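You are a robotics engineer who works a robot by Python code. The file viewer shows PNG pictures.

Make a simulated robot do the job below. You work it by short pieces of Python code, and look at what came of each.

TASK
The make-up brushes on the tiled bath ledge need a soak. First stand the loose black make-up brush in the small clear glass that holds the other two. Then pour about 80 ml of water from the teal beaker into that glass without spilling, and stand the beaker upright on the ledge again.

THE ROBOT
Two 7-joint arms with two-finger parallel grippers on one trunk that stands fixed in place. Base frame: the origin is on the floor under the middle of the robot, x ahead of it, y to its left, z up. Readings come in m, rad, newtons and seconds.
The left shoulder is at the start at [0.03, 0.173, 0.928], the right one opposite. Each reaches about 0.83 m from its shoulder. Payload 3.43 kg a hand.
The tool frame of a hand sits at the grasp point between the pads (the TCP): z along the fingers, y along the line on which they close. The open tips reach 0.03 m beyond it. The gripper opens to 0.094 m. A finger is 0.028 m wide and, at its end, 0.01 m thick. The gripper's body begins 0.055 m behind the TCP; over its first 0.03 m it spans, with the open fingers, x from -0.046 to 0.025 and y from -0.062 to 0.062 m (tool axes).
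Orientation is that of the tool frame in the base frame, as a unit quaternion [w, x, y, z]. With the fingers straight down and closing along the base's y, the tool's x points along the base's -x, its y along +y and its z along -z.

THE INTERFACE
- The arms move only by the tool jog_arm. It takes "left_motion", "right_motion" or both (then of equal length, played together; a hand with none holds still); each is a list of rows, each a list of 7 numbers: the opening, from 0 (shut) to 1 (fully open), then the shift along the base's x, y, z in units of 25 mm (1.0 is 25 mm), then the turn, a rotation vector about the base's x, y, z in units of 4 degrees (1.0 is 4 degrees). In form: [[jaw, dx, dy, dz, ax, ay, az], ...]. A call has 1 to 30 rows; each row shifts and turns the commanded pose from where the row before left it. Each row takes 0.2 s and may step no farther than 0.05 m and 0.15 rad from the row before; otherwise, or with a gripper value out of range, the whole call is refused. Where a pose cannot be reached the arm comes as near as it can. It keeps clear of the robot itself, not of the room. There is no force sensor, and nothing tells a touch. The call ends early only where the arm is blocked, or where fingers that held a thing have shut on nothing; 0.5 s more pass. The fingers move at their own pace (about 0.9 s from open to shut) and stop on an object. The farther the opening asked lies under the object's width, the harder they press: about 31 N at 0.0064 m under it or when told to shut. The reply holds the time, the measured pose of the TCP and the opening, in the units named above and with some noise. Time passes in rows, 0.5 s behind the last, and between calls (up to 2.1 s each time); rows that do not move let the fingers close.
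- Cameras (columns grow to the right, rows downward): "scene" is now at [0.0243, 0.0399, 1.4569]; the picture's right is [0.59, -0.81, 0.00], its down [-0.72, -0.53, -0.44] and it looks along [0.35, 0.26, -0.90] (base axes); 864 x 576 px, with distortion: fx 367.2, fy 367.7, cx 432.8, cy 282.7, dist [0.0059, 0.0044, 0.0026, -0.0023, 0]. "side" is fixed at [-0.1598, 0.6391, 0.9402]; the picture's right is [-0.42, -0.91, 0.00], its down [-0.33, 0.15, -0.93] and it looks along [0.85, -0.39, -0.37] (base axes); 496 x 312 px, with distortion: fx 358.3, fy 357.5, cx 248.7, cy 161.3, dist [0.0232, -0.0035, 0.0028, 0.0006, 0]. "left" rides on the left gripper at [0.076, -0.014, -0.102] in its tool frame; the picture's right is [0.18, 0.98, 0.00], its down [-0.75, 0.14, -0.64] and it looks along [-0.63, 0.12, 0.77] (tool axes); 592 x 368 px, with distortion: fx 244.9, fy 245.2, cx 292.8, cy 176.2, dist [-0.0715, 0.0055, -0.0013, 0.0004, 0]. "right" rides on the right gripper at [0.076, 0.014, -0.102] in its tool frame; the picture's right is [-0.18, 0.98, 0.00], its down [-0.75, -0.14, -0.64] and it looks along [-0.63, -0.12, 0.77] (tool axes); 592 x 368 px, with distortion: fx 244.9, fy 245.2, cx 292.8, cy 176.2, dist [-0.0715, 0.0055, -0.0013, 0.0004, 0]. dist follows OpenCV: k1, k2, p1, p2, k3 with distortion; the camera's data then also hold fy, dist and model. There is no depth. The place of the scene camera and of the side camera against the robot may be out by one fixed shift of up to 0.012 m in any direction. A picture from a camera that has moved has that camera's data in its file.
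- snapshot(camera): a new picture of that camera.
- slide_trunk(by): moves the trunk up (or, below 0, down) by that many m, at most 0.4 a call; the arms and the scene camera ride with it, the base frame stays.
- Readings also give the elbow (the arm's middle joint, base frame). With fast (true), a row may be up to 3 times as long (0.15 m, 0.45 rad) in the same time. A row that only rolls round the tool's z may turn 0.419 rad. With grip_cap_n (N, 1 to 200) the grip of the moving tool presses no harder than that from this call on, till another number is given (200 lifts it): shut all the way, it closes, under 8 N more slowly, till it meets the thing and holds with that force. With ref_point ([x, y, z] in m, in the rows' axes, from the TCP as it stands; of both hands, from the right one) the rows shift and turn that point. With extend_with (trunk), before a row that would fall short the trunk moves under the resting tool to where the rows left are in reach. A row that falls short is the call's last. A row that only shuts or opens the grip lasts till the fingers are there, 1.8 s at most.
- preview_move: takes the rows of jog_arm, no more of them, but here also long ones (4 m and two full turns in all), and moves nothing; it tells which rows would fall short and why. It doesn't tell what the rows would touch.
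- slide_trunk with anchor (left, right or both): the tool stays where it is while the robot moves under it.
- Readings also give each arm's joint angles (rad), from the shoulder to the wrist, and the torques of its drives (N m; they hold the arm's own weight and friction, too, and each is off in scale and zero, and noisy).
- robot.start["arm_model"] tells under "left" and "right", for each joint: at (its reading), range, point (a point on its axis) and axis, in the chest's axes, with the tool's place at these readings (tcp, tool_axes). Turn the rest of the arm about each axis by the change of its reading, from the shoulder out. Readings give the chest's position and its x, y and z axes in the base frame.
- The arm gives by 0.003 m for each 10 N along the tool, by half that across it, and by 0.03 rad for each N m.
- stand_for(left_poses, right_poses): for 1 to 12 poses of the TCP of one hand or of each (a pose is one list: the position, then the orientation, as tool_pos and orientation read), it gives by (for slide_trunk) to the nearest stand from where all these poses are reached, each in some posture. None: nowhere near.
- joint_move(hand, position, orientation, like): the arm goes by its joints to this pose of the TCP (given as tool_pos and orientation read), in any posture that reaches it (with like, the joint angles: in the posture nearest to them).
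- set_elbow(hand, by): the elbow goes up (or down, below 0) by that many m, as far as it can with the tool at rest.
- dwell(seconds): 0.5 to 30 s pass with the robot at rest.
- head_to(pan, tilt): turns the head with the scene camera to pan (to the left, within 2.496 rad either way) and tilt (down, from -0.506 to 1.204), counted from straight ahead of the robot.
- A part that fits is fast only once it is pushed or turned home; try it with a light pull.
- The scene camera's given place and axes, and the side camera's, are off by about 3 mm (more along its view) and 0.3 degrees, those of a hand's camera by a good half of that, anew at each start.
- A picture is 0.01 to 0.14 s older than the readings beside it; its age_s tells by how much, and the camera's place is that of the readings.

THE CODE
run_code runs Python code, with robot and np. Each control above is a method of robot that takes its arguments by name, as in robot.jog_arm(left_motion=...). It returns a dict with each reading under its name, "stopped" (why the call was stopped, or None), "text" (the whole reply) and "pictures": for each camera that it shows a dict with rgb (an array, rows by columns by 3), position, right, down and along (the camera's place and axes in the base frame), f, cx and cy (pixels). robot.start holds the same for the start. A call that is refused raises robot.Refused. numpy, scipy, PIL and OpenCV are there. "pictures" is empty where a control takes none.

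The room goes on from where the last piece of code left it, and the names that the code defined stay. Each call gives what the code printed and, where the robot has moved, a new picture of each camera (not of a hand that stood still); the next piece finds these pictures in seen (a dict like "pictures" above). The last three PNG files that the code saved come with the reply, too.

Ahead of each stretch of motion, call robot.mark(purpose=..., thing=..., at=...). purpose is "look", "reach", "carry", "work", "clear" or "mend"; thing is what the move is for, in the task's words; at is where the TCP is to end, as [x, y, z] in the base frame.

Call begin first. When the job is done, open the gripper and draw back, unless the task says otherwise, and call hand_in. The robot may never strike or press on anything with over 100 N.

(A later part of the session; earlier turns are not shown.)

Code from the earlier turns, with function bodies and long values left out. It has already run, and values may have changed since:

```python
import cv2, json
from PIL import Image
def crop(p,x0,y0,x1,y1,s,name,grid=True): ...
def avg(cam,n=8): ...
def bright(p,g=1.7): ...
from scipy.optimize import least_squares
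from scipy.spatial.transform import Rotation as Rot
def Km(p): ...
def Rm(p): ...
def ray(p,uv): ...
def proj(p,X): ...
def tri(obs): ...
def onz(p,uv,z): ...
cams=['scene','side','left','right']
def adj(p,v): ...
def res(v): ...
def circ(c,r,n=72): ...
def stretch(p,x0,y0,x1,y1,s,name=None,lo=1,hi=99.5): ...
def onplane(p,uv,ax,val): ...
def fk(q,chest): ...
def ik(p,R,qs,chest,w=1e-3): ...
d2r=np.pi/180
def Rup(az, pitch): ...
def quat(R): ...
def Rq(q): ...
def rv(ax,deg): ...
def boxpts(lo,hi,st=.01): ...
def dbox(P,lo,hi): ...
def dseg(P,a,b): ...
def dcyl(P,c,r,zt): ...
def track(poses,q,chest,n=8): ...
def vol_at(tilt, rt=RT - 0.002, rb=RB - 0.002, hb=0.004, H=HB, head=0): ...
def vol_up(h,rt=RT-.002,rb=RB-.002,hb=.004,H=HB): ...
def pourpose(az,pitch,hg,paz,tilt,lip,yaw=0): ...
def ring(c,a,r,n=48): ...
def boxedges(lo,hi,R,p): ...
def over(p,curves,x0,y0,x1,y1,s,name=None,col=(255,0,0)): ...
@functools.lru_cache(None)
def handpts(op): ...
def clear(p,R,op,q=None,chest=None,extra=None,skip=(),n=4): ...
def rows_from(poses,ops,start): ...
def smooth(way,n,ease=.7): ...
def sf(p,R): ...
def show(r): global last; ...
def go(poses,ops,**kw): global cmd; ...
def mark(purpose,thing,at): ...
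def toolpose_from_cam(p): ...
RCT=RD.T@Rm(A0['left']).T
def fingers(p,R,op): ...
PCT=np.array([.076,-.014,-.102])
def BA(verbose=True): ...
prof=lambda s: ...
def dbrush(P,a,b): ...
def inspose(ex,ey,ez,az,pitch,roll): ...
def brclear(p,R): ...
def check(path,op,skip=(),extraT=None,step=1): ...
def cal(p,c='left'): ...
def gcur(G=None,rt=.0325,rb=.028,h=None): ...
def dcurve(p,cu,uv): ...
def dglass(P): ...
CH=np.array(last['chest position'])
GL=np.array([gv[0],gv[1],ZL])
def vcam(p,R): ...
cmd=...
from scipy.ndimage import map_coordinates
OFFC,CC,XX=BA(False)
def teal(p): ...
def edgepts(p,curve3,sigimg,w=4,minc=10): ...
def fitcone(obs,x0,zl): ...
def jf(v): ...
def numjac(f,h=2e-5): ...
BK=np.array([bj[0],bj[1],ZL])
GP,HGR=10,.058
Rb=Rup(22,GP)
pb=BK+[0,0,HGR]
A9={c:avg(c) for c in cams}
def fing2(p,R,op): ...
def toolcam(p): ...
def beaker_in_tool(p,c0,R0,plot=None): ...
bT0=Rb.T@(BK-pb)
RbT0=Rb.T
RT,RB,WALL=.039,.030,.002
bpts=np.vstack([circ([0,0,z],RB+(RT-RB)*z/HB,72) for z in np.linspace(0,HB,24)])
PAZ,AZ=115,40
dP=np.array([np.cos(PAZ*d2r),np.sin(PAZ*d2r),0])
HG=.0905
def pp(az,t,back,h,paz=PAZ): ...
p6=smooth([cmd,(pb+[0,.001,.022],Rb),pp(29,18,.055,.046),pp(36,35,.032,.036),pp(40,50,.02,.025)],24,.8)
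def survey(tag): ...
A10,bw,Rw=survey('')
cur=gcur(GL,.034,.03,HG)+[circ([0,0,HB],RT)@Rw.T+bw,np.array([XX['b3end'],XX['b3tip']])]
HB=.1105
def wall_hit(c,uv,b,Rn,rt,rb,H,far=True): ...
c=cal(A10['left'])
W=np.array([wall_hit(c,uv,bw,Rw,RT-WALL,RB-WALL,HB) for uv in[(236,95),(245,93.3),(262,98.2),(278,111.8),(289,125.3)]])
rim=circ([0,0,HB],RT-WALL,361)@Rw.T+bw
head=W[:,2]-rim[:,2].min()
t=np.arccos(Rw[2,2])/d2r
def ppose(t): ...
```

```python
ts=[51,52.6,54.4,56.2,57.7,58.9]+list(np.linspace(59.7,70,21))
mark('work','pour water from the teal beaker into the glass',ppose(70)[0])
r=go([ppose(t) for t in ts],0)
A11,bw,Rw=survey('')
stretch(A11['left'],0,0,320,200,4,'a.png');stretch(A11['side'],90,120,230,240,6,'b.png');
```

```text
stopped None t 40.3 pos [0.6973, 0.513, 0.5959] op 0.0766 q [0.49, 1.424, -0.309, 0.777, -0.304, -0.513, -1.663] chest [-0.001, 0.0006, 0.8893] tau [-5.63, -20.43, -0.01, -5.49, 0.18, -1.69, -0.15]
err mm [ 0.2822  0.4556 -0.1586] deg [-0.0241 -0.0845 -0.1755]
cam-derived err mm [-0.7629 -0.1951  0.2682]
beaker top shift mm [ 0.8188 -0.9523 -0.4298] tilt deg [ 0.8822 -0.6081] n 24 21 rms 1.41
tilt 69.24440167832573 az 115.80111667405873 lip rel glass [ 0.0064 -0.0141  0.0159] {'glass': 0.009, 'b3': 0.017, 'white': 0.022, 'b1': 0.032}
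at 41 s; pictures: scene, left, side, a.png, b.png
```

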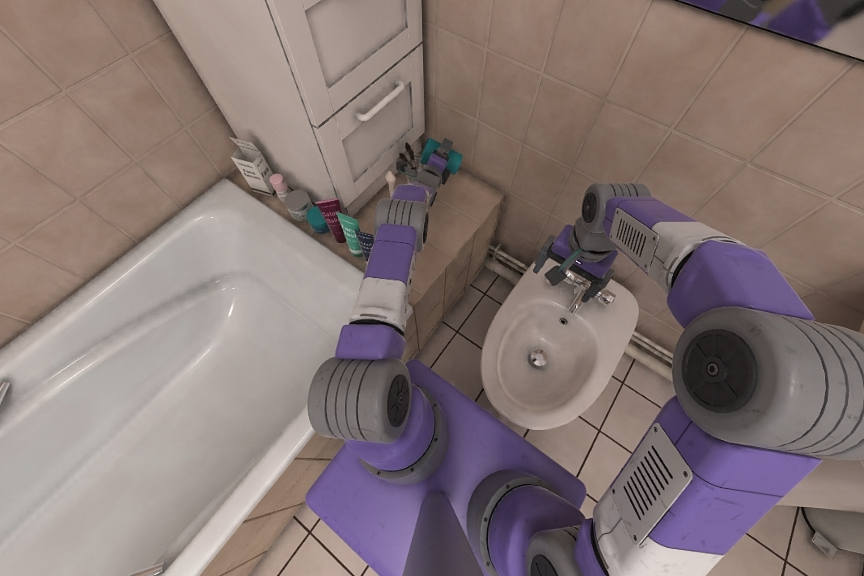

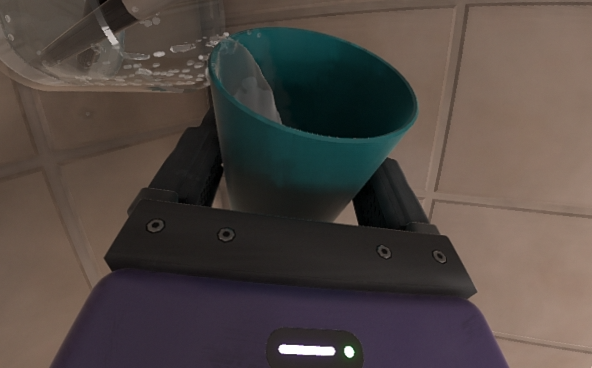

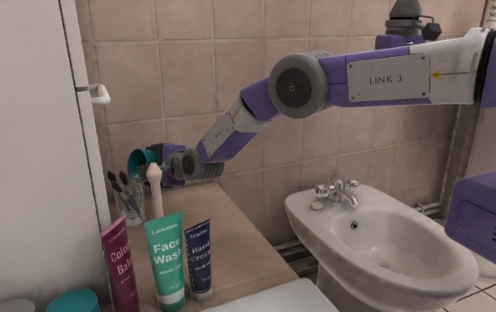

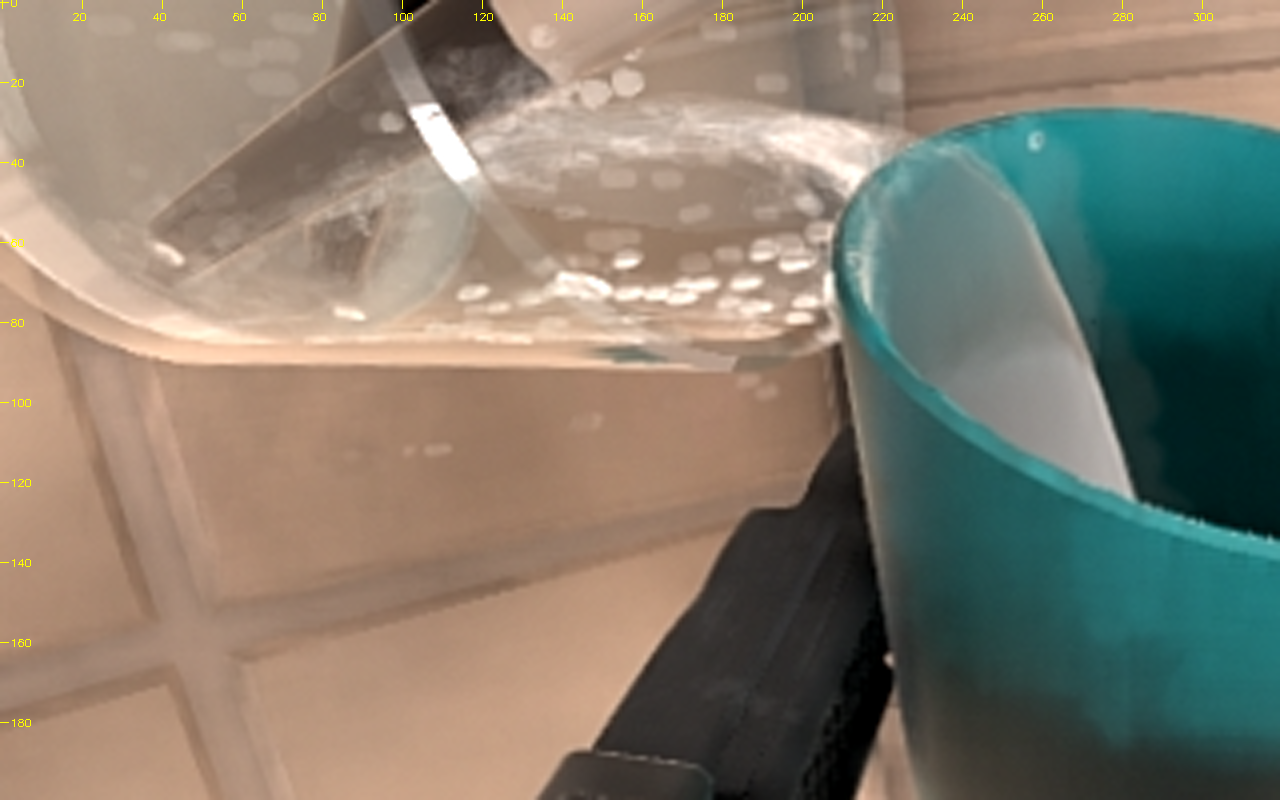

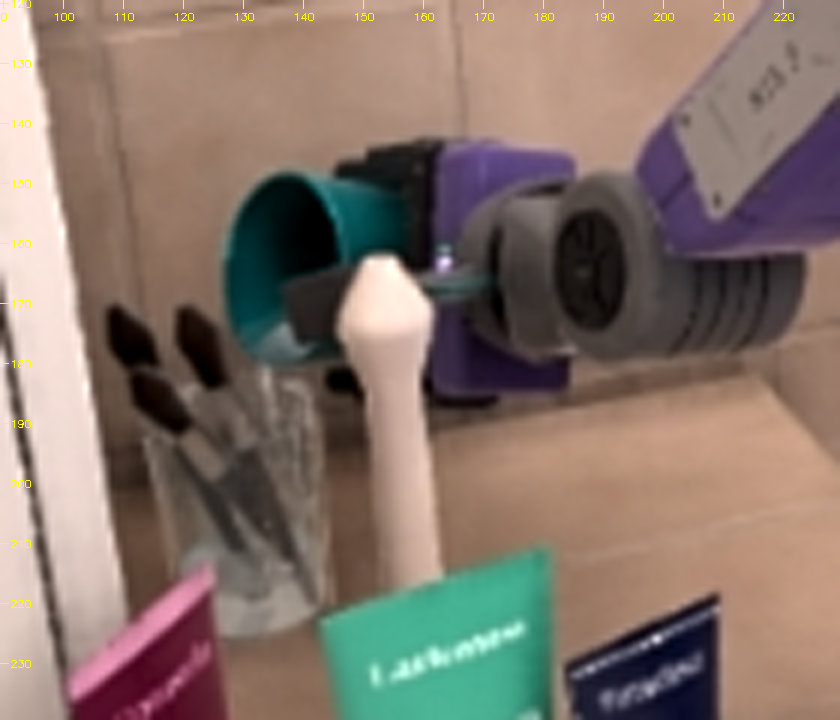

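```python
A12={c:avg(c,6) for c in('left','side','right')}
GW=.0025;GB=.005
def gr(h): return .030+.004*h/HG-GW
def gvol(h): 
    z=np.linspace(GB,h,100);return (np.pi*gr(z)**2).mean()*(h-GB)*1e6
print([(h,round(gvol(h/1e3))) for h in(15,20,25,30,33,35,37,40)])
cur=[circ(GL+[0,0,h],gr(h)) for h in(.005,.015,.025,.035)]
stretch(A12['left'],0,0,320,200,4,'a.png');over(cal(A12['left']),cur+[circ(GL+[0,0,HG],.034)],0,0,240,120,6,'c.png')
a=stretch(A12['side'],105,175,155,235,14);b=over(cal(A12['side'],'side'),cur,105,175,155,235,14);Image.fromarray(np.hstack([a,b])).save('b.png')
```

```text
[(15, 25), (20, 37), (25, 50), (30, 63), (33, 71), (35, 76), (37, 81), (40, 89)]
at 44 s; pictures: a.png, c.png, b.png
```

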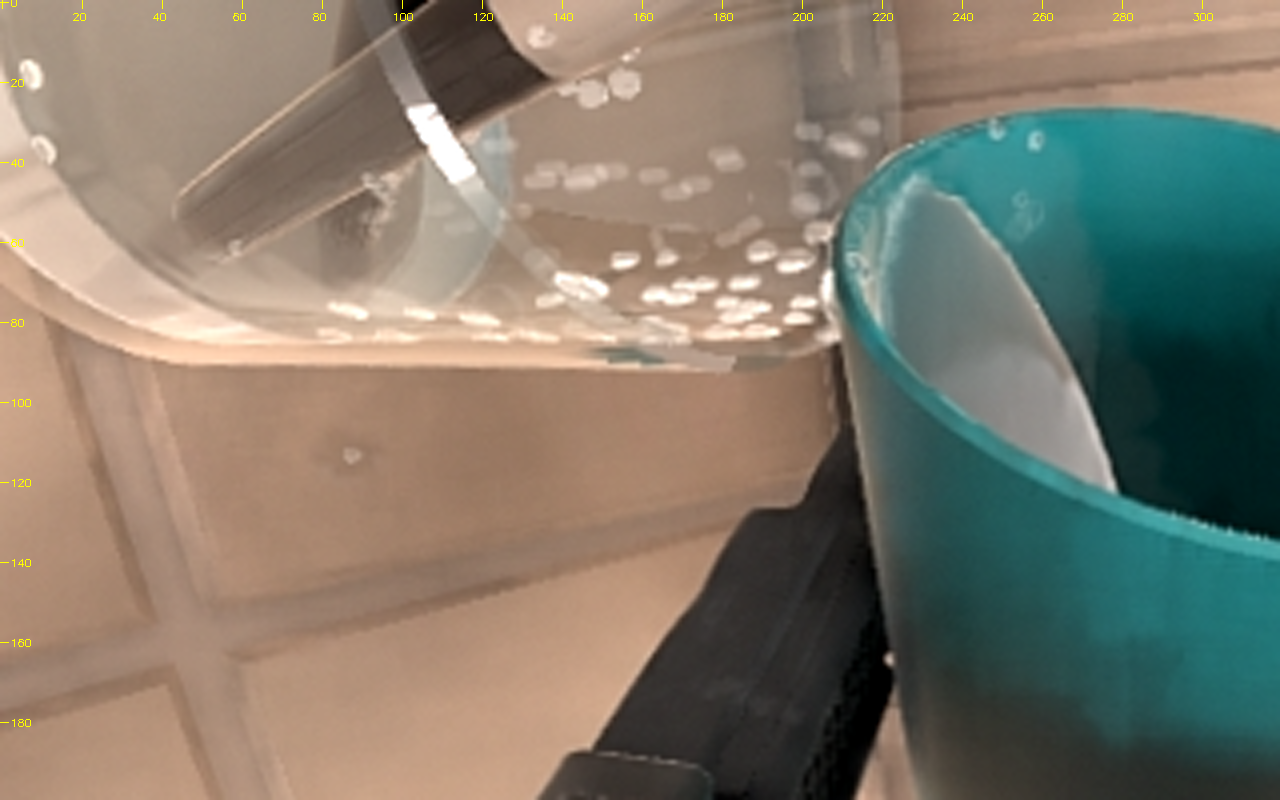

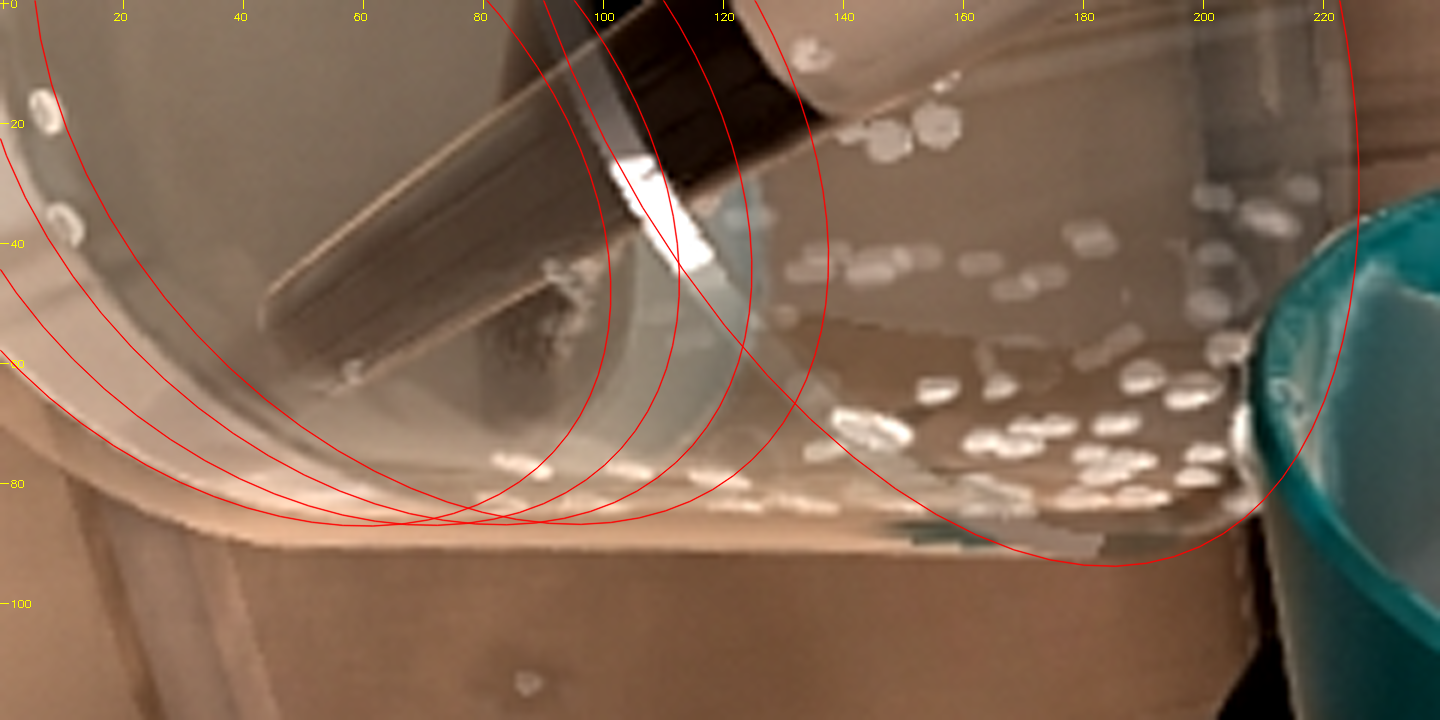

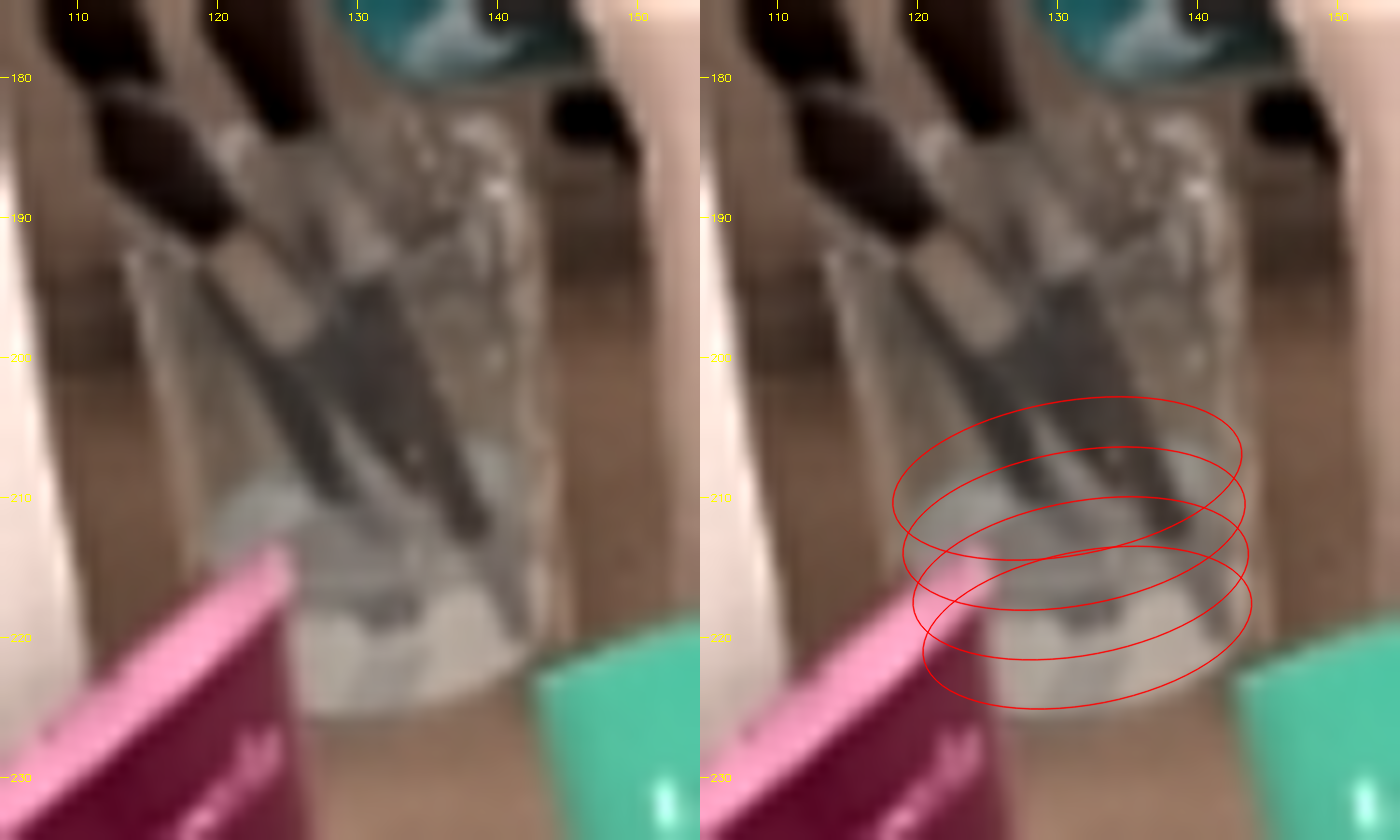

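```python
def dd(p,cu,uvs):
    Hh=cv2.convexHull(proj(p,cu).astype(np.float32));return [cv2.pointPolygonTest(Hh,(float(u),float(w)),True) for u,w in uvs]
def levelfit(p,rimpts,silpts,wp,rin=None):
    def f(v):
        c=adj(cal(p),np.r_[v[:3],0,0,0]);T=circ(GL+[0,0,HG],.034,240);B=circ(GL,.030,240)
        return np.r_[dd(c,T,rimpts),dd(c,np.vstack([T,B]),silpts),dd(c,circ(GL+[0,0,v[3]],gr(v[3])+v[4],240),wp),v[:3]/.003]
    s=least_squares(f,[0,0,0,.028,0],jac=numjac(f));print(s.x*1e3,s.fun.round(1),'ml',gvol(s.x[3]));return s.x
v=levelfit(A12['left'],[(89.3,0),(100.5,25),(113,44.5),(128,62),(184,92),(224.6,25),(203,87)],[(0,69),(20,82.7),(45,90.2),(100,90.5),(140,91.2)],[(126.5,35),(126,50),(122,64),(115,72.5),(3,27),(14,47),(30,63.5),(50,77)])
c=adj(cal(A12['left']),np.r_[v[:3],0,0,0])
over(c,[circ(GL+[0,0,v[3]],gr(v[3])+v[4]),circ(GL+[0,0,GB],gr(GB)+v[4])]+gcur(GL,.034,.03,HG),0,0,240,120,6,'c.png')
for hb in(.002,.003,.004,.005,.006): print(hb,np.round(dd(c,circ(GL+[0,0,hb],gr(hb)+v[4],240),[(0,57.5),(15,70.5),(30,79.5)]),1))
```

```text
[ 0.0647 -0.7259  0.5211 26.8599  0.146 ] [ 0.  -0.4 -0.2  0.2 -0.   0.2 -0.8  0.6 -0.4 -0.3  0.6  0.3 -0.7 -0.1 -0.1  1.   0.6 -0.4 -0.2 -0.3  0.  -0.2  0.2] ml 54.63437506454778
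0.002 [2.9 2.2 1.2]
0.003 [2.2 1.6 0.8]
0.004 [1.4 1.1 0.3]
0.005 [ 0.7  0.5 -0.1]
0.006 [-0.1 -0.1 -0.5]
at 44 s; pictures: c.png
```

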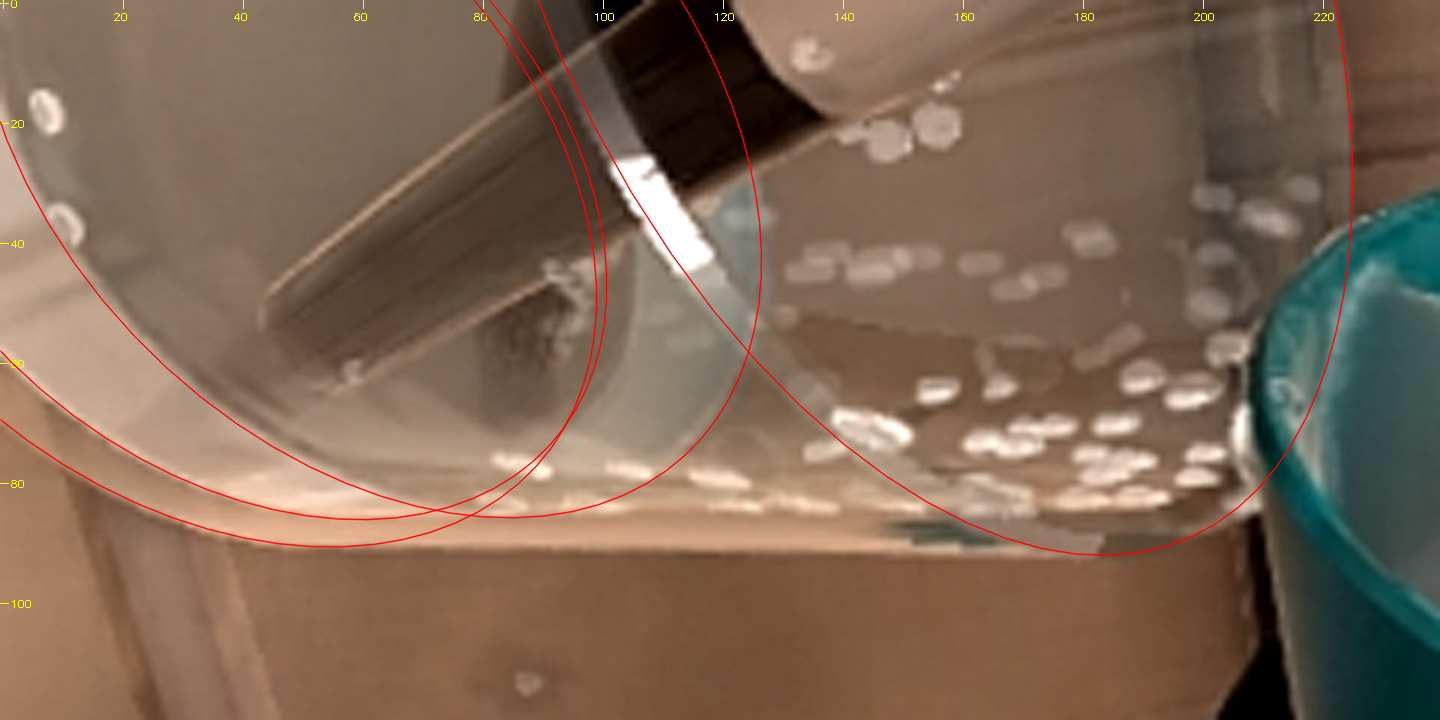

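```python
def ppose2(t): return pp(40,t,np.interp(t,[70,72],[.0154,.0145]),np.interp(t,[70,72,74.4],[.0147,.0125,.0115]))
mark('work','pour water from the teal beaker into the glass',ppose2(74.4)[0])
r=go([ppose2(t) for t in np.linspace(70,74.4,10)[1:]],0)
```

```text
stopped None t 46.0 pos [0.6953, 0.5145, 0.5979] op 0.0767 q [0.517, 1.417, -0.267, 0.775, -0.38, -0.522, -1.562] chest [-0.001, 0.0007, 0.8892] tau [-4.86, -19.57, 0.53, -5.92, 0.09, -1.67, -0.07]
err mm [-0.6698 -0.2919  0.255 ] deg [-0.2324  0.05    0.014 ]
at 46 s; pictures: scene, left, side
```

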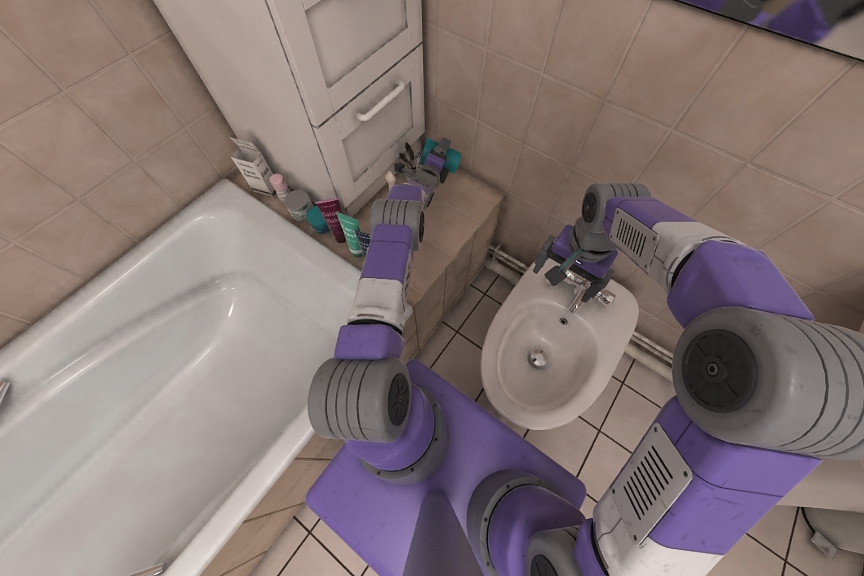

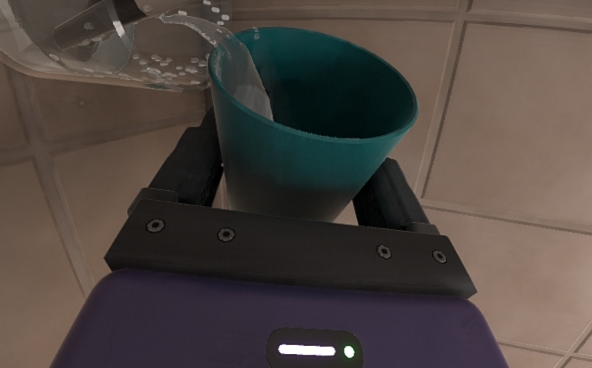

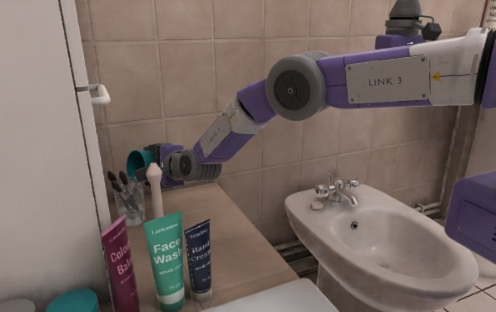

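```python
A13={c:avg(c,6) for c in('left','side')}
cur=[circ(GL+[0,0,h],gr(h)) for h in(.005,.0365)]
stretch(A13['left'],0,0,320,200,4,'a.png');over(cal(A13['left']),cur+[circ(GL+[0,0,HG],.034)],0,0,240,120,6,'c.png')
a=stretch(A13['side'],105,175,155,235,14);b=over(cal(A13['side'],'side'),cur,105,175,155,235,14);Image.fromarray(np.hstack([a,b])).save('b.png')
```

```text
at 49 s; pictures: a.png, c.png, b.png
```

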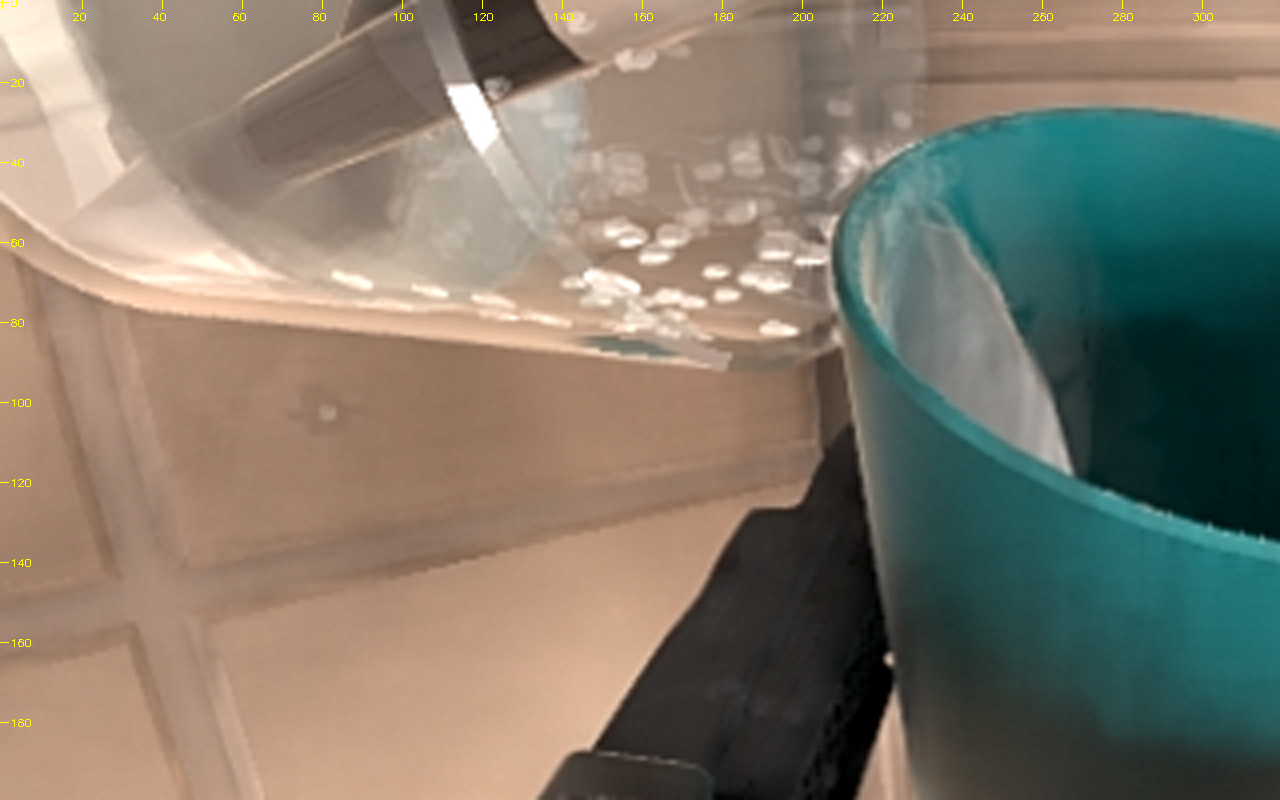

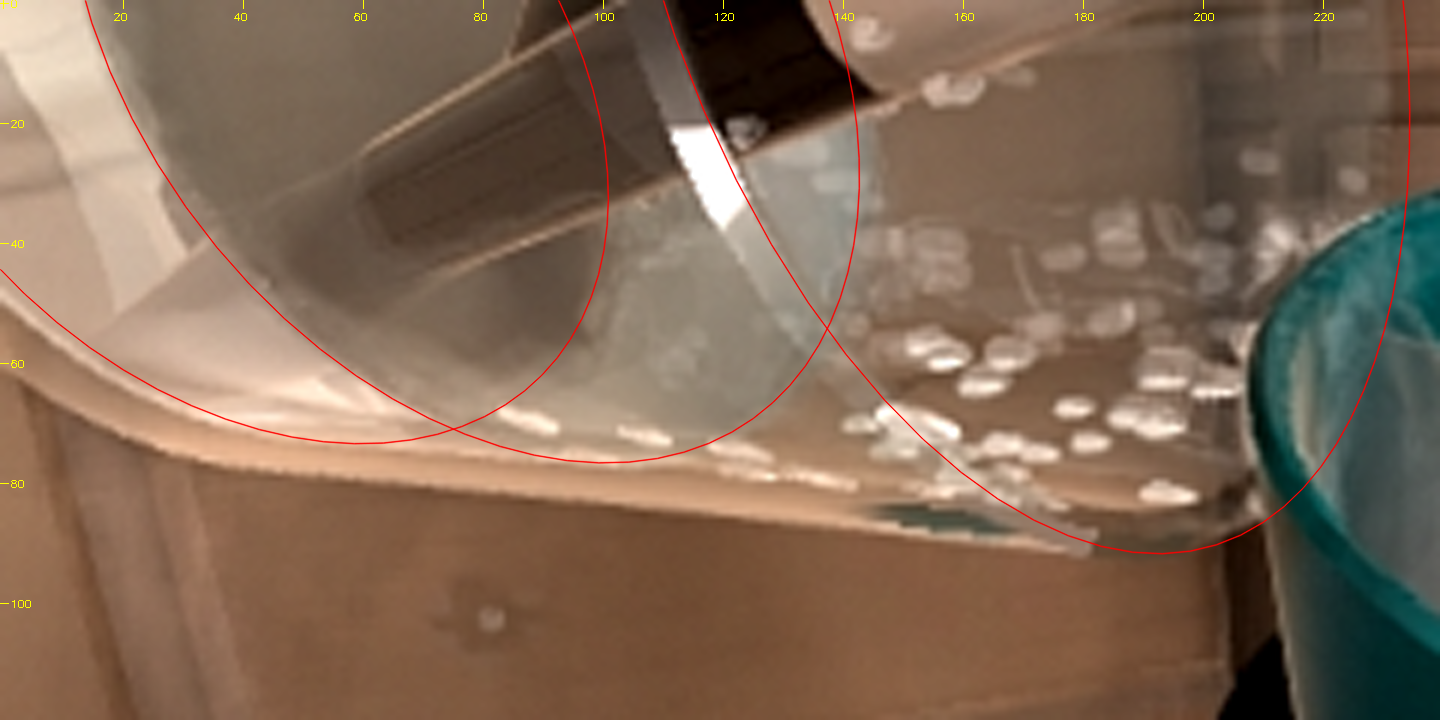

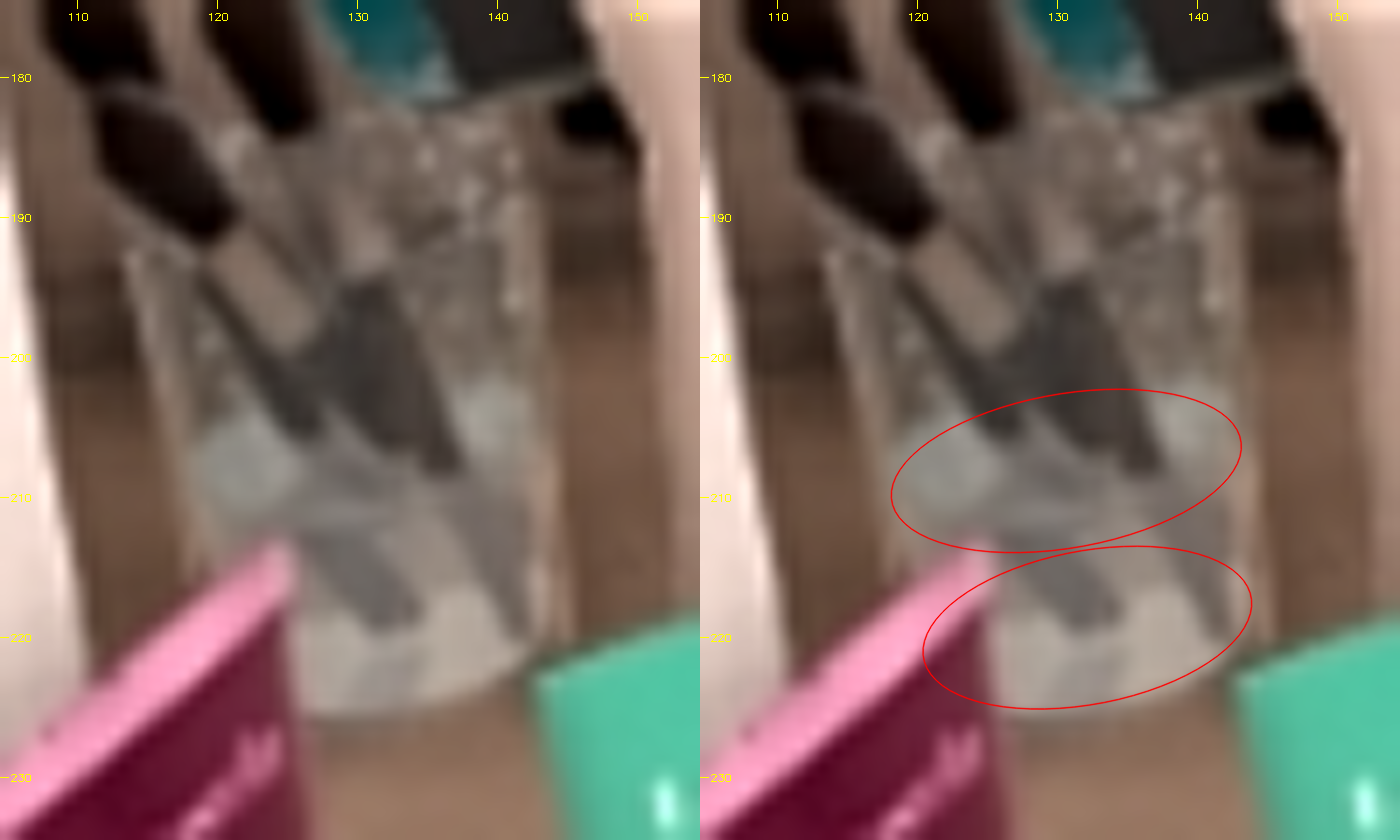

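```python
p7=smooth([cmd,pp(40,62,.015,.019),pp(40,50,.02,.026),pp(36,35,.033,.037),pp(29,18,.056,.046),(pb+[0,.001,.02],Rb),(pb+[0,0,.004],Rb)],27,.7)+[(pb+[0,0,.0018],Rb),(pb+[0,0,.0004],Rb),(pb+[0,0,-.0003],Rb)]
check(p7,.077,skip=('beaker',),extraT=bpts@RbT0.T+bT0,step=3)
mark('carry','teal beaker',pb)
r=go(p7,0)
A14,bw,Rw=survey('');print('base',bw-BK)
v=levelfit(A13['left'],[(104,0),(111,23),(119.5,38),(135,59),(181,92),(230.7,22),(205,88)],[(0,59),(20,72),(40,77.5),(100,83),(140,87)],[(145,22),(145,36),(141,52),(130,66),(18.5,0),(24,20),(34,38),(50,54),(70,67)])
over(cal(A14['left']),gcur(GL,.034,.03,HG)+[circ(GL+[0,0,.0365],gr(.0365))],0,0,220,220,5,'a.png');
```

```text
max step 0.00807429981611931 0.07904778977604623
0 [0.696 0.515 0.597] [ 0.51  1.42 -0.28  0.77 -0.36 -0.51 -1.59] 0.0 {'glass': 0.007, 'b3': 0.015, 'white': 0.022}
3 [0.697 0.513 0.594] [ 0.48  1.44 -0.34  0.77 -0.26 -0.51 -1.71] 0.0 {'glass': 0.008, 'b3': 0.016, 'white': 0.024}
6 [0.698 0.51  0.59 ] [ 0.42  1.47 -0.44  0.76 -0.09 -0.49 -1.9 ] 0.0 {'glass': 0.009, 'b3': 0.018, 'white': 0.025}
9 [0.701 0.505 0.584] [ 0.37  1.52 -0.56  0.73  0.11 -0.48 -2.13] 0.0 {'glass': 0.008, 'b3': 0.024, 'white': 0.032}
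12 [0.704 0.498 0.58 ] [ 0.34  1.58 -0.66  0.69  0.24 -0.52 -2.34] 0.0 {'glass': 0.009, 'b3': 0.035, 'wall': 0.037}
15 [0.709 0.49  0.575] [ 0.34  1.65 -0.74  0.61  0.29 -0.54 -2.51] 0.0 {'glass': 0.015, 'wall': 0.034, 'ledge': 0.037}
18 [0.708 0.48  0.568] [ 0.33  1.69 -0.8   0.61  0.29 -0.59 -2.63] 0.0 {'glass': 0.024, 'ledge': 0.033, 'wall': 0.036}
21 [0.692 0.466 0.56 ] [ 0.26  1.68 -0.87  0.79  0.25 -0.72 -2.71] 0.0 {'ledge': 0.028, 'glass': 0.033, 'wall': 0.053}
24 [0.686 0.461 0.547] [ 0.26  1.71 -0.89  0.79  0.26 -0.75 -2.75] 0.0 {'ledge': 0.017, 'glass': 0.037, 'wall': 0.059}
27 [0.686 0.46  0.532] [ 0.3   1.76 -0.88  0.69  0.29 -0.72 -2.79] 0.0 {'ledge': 0.002, 'glass': 0.038, 'b2': 0.057}
29 [0.686 0.46  0.53 ] [ 0.31  1.76 -0.88  0.68  0.29 -0.72 -2.79] 0.0 {'ledge': 0.0, 'glass': 0.039, 'b2': 0.056}
stopped None t 54.7 pos [0.6853, 0.4599, 0.53] op 0.0766 q [0.307, 1.756, -0.88, 0.696, 0.281, -0.723, -2.787] chest [-0.001, 0.0006, 0.8889] tau [-5.14, -18.35, -3.53, -3.96, 0.29, -1.52, -0.07]
err mm [-1.0239 -0.2729  0.1   ] deg [-0.0468  0.0806  0.1103]
cam-derived err mm [-0.8965  0.0085  0.1218]
beaker top shift mm [-0.5986 -0.4495  0.0858] tilt deg [ 0.2531 -0.6236] n 30 20 rms 0.57
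tilt 0.6521934622514255 az -163.44771260882453 lip rel glass [-0.0167 -0.1343  0.0195] {'ledge': 0.0, 'glass': 0.038, 'b2': 0.056, 'b3': 0.058}
base [-0.0003 -0.     -0.0001]
[ 0.2337  0.2951  2.1183 40.6529 -0.3465] [ 0.6 -1.3 -0.6  0.4 -0.3 -0.4 -0.5  0.8 -0.4  0.   0.7  0.7 -0.4 -0.4 -0.2  1.   1.8 -0.6 -1.7 -0.6  0.5  0.1  0.1  0.7] ml 91.05807424527207
at 55 s; pictures: scene, left, side, a.png
```

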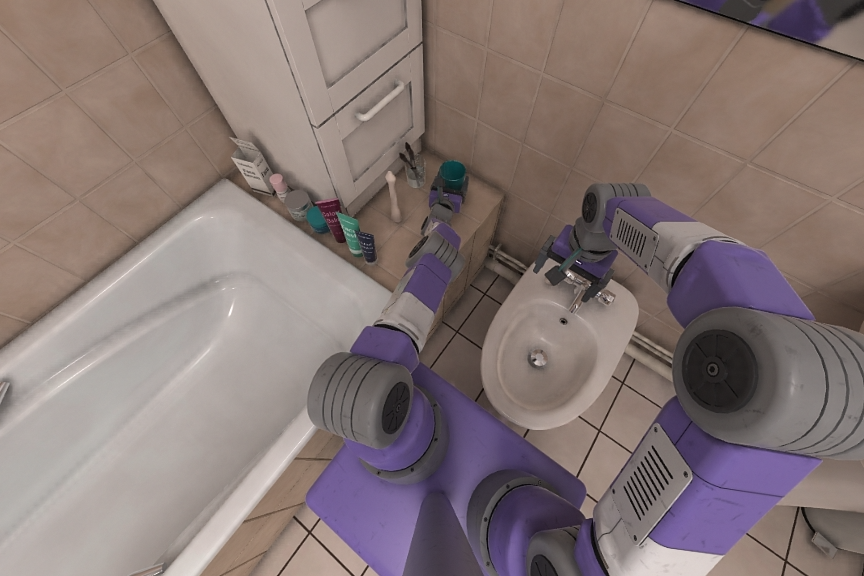

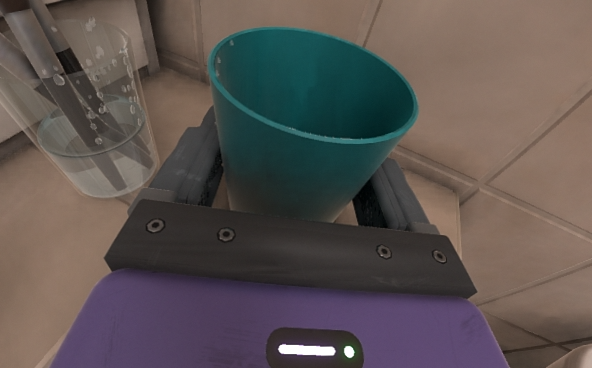

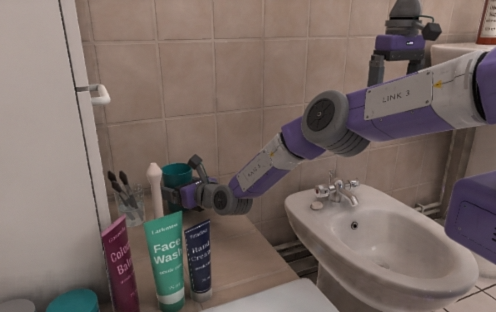

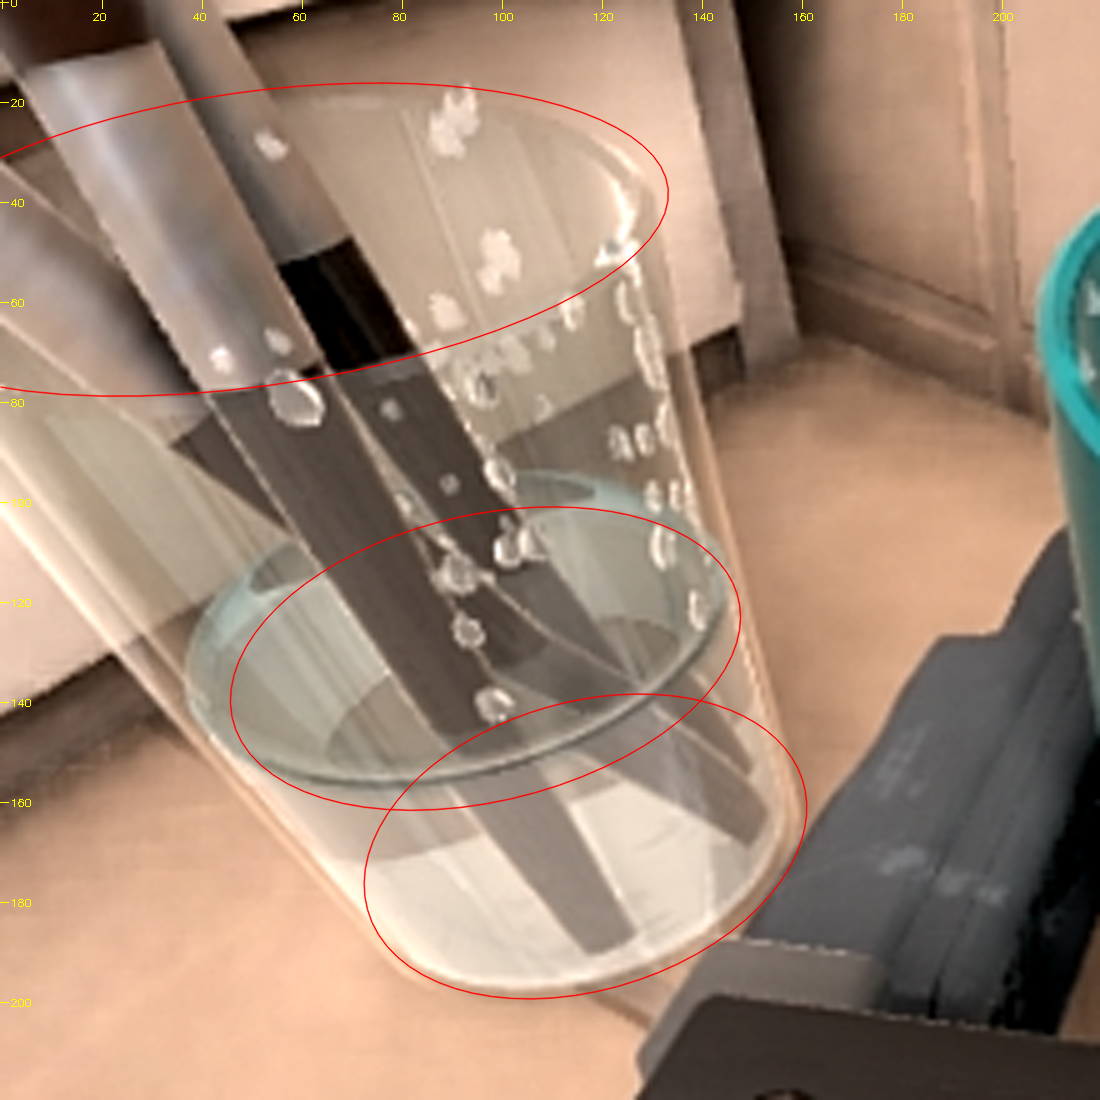

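```python
pE,RE=np.array([.60,.425,.65]),Rup(22,36)
p8=[cmd]+smooth([cmd,(pb-Rb[:,2]*.035+[0,0,.002],Rb),(pb-Rb[:,2]*.075+[0,0,.02],Rup(22,15)),(pE,RE)],13,.8)
check(p8,.094,step=2)
mark('clear','teal beaker',pE)
r=go(p8,1)
A15={c:avg(c) for c in cams}
stretch(A15['left'],220,35,360,175,8,'a.png');stretch(A15['left'],80,10,230,140,8,'b.png');
```

```text
max step 0.018963467018791112 0.06719597711303063
0 [0.686 0.46  0.53 ] [ 0.31  1.76 -0.88  0.68  0.29 -0.72 -2.8 ] 0.0 {'beaker': 0.011, 'ledge': 0.022, 'glass': 0.03}
2 [0.673 0.455 0.532] [ 0.25  1.72 -0.87  0.84  0.27 -0.81 -2.76] 0.0 {'beaker': 0.011, 'ledge': 0.024, 'glass': 0.033}
4 [0.649 0.445 0.541] [ 0.17  1.66 -0.87  1.08  0.25 -0.94 -2.71] 0.0 {'beaker': 0.012, 'ledge': 0.033, 'glass': 0.041}
6 [0.62  0.433 0.56 ] [ 0.06  1.55 -0.87  1.37  0.17 -0.99 -2.65] 0.0 {'beaker': 0.024, 'ledge': 0.057, 'glass': 0.059}
8 [0.608 0.428 0.588] [-0.01  1.42 -0.88  1.53  0.04 -0.92 -2.59] 0.0 {'beaker': 0.031, 'white': 0.065, 'glass': 0.073}
10 [0.602 0.426 0.619] [-0.07  1.26 -0.88  1.63 -0.14 -0.77 -2.54] 0.0 {'beaker': 0.046, 'white': 0.065, 'glass': 0.089}
12 [0.6   0.425 0.644] [-0.08  1.13 -0.86  1.65 -0.3  -0.6  -2.49] 0.0 {'beaker': 0.06, 'white': 0.065, 'glass': 0.102}
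13 [0.6   0.425 0.65 ] [-0.08  1.1  -0.85  1.65 -0.35 -0.56 -2.47] 0.0 {'beaker': 0.064, 'white': 0.065, 'glass': 0.106}
stopped None t 58.4 pos [0.6005, 0.4249, 0.6515] op 0.0935 q [-0.091, 1.101, -0.862, 1.655, -0.358, -0.559, -2.452] chest [-0.0006, -0.0003, 0.8866] tau [-5.12, -15.34, -4.29, -3.56, 0.2, -0.87, 0.04]
err mm [ 0.5 -0.1  1.5] deg [-0.0802  0.0712  0.2176]
at 58 s; pictures: scene, left, side, a.png, b.png
```

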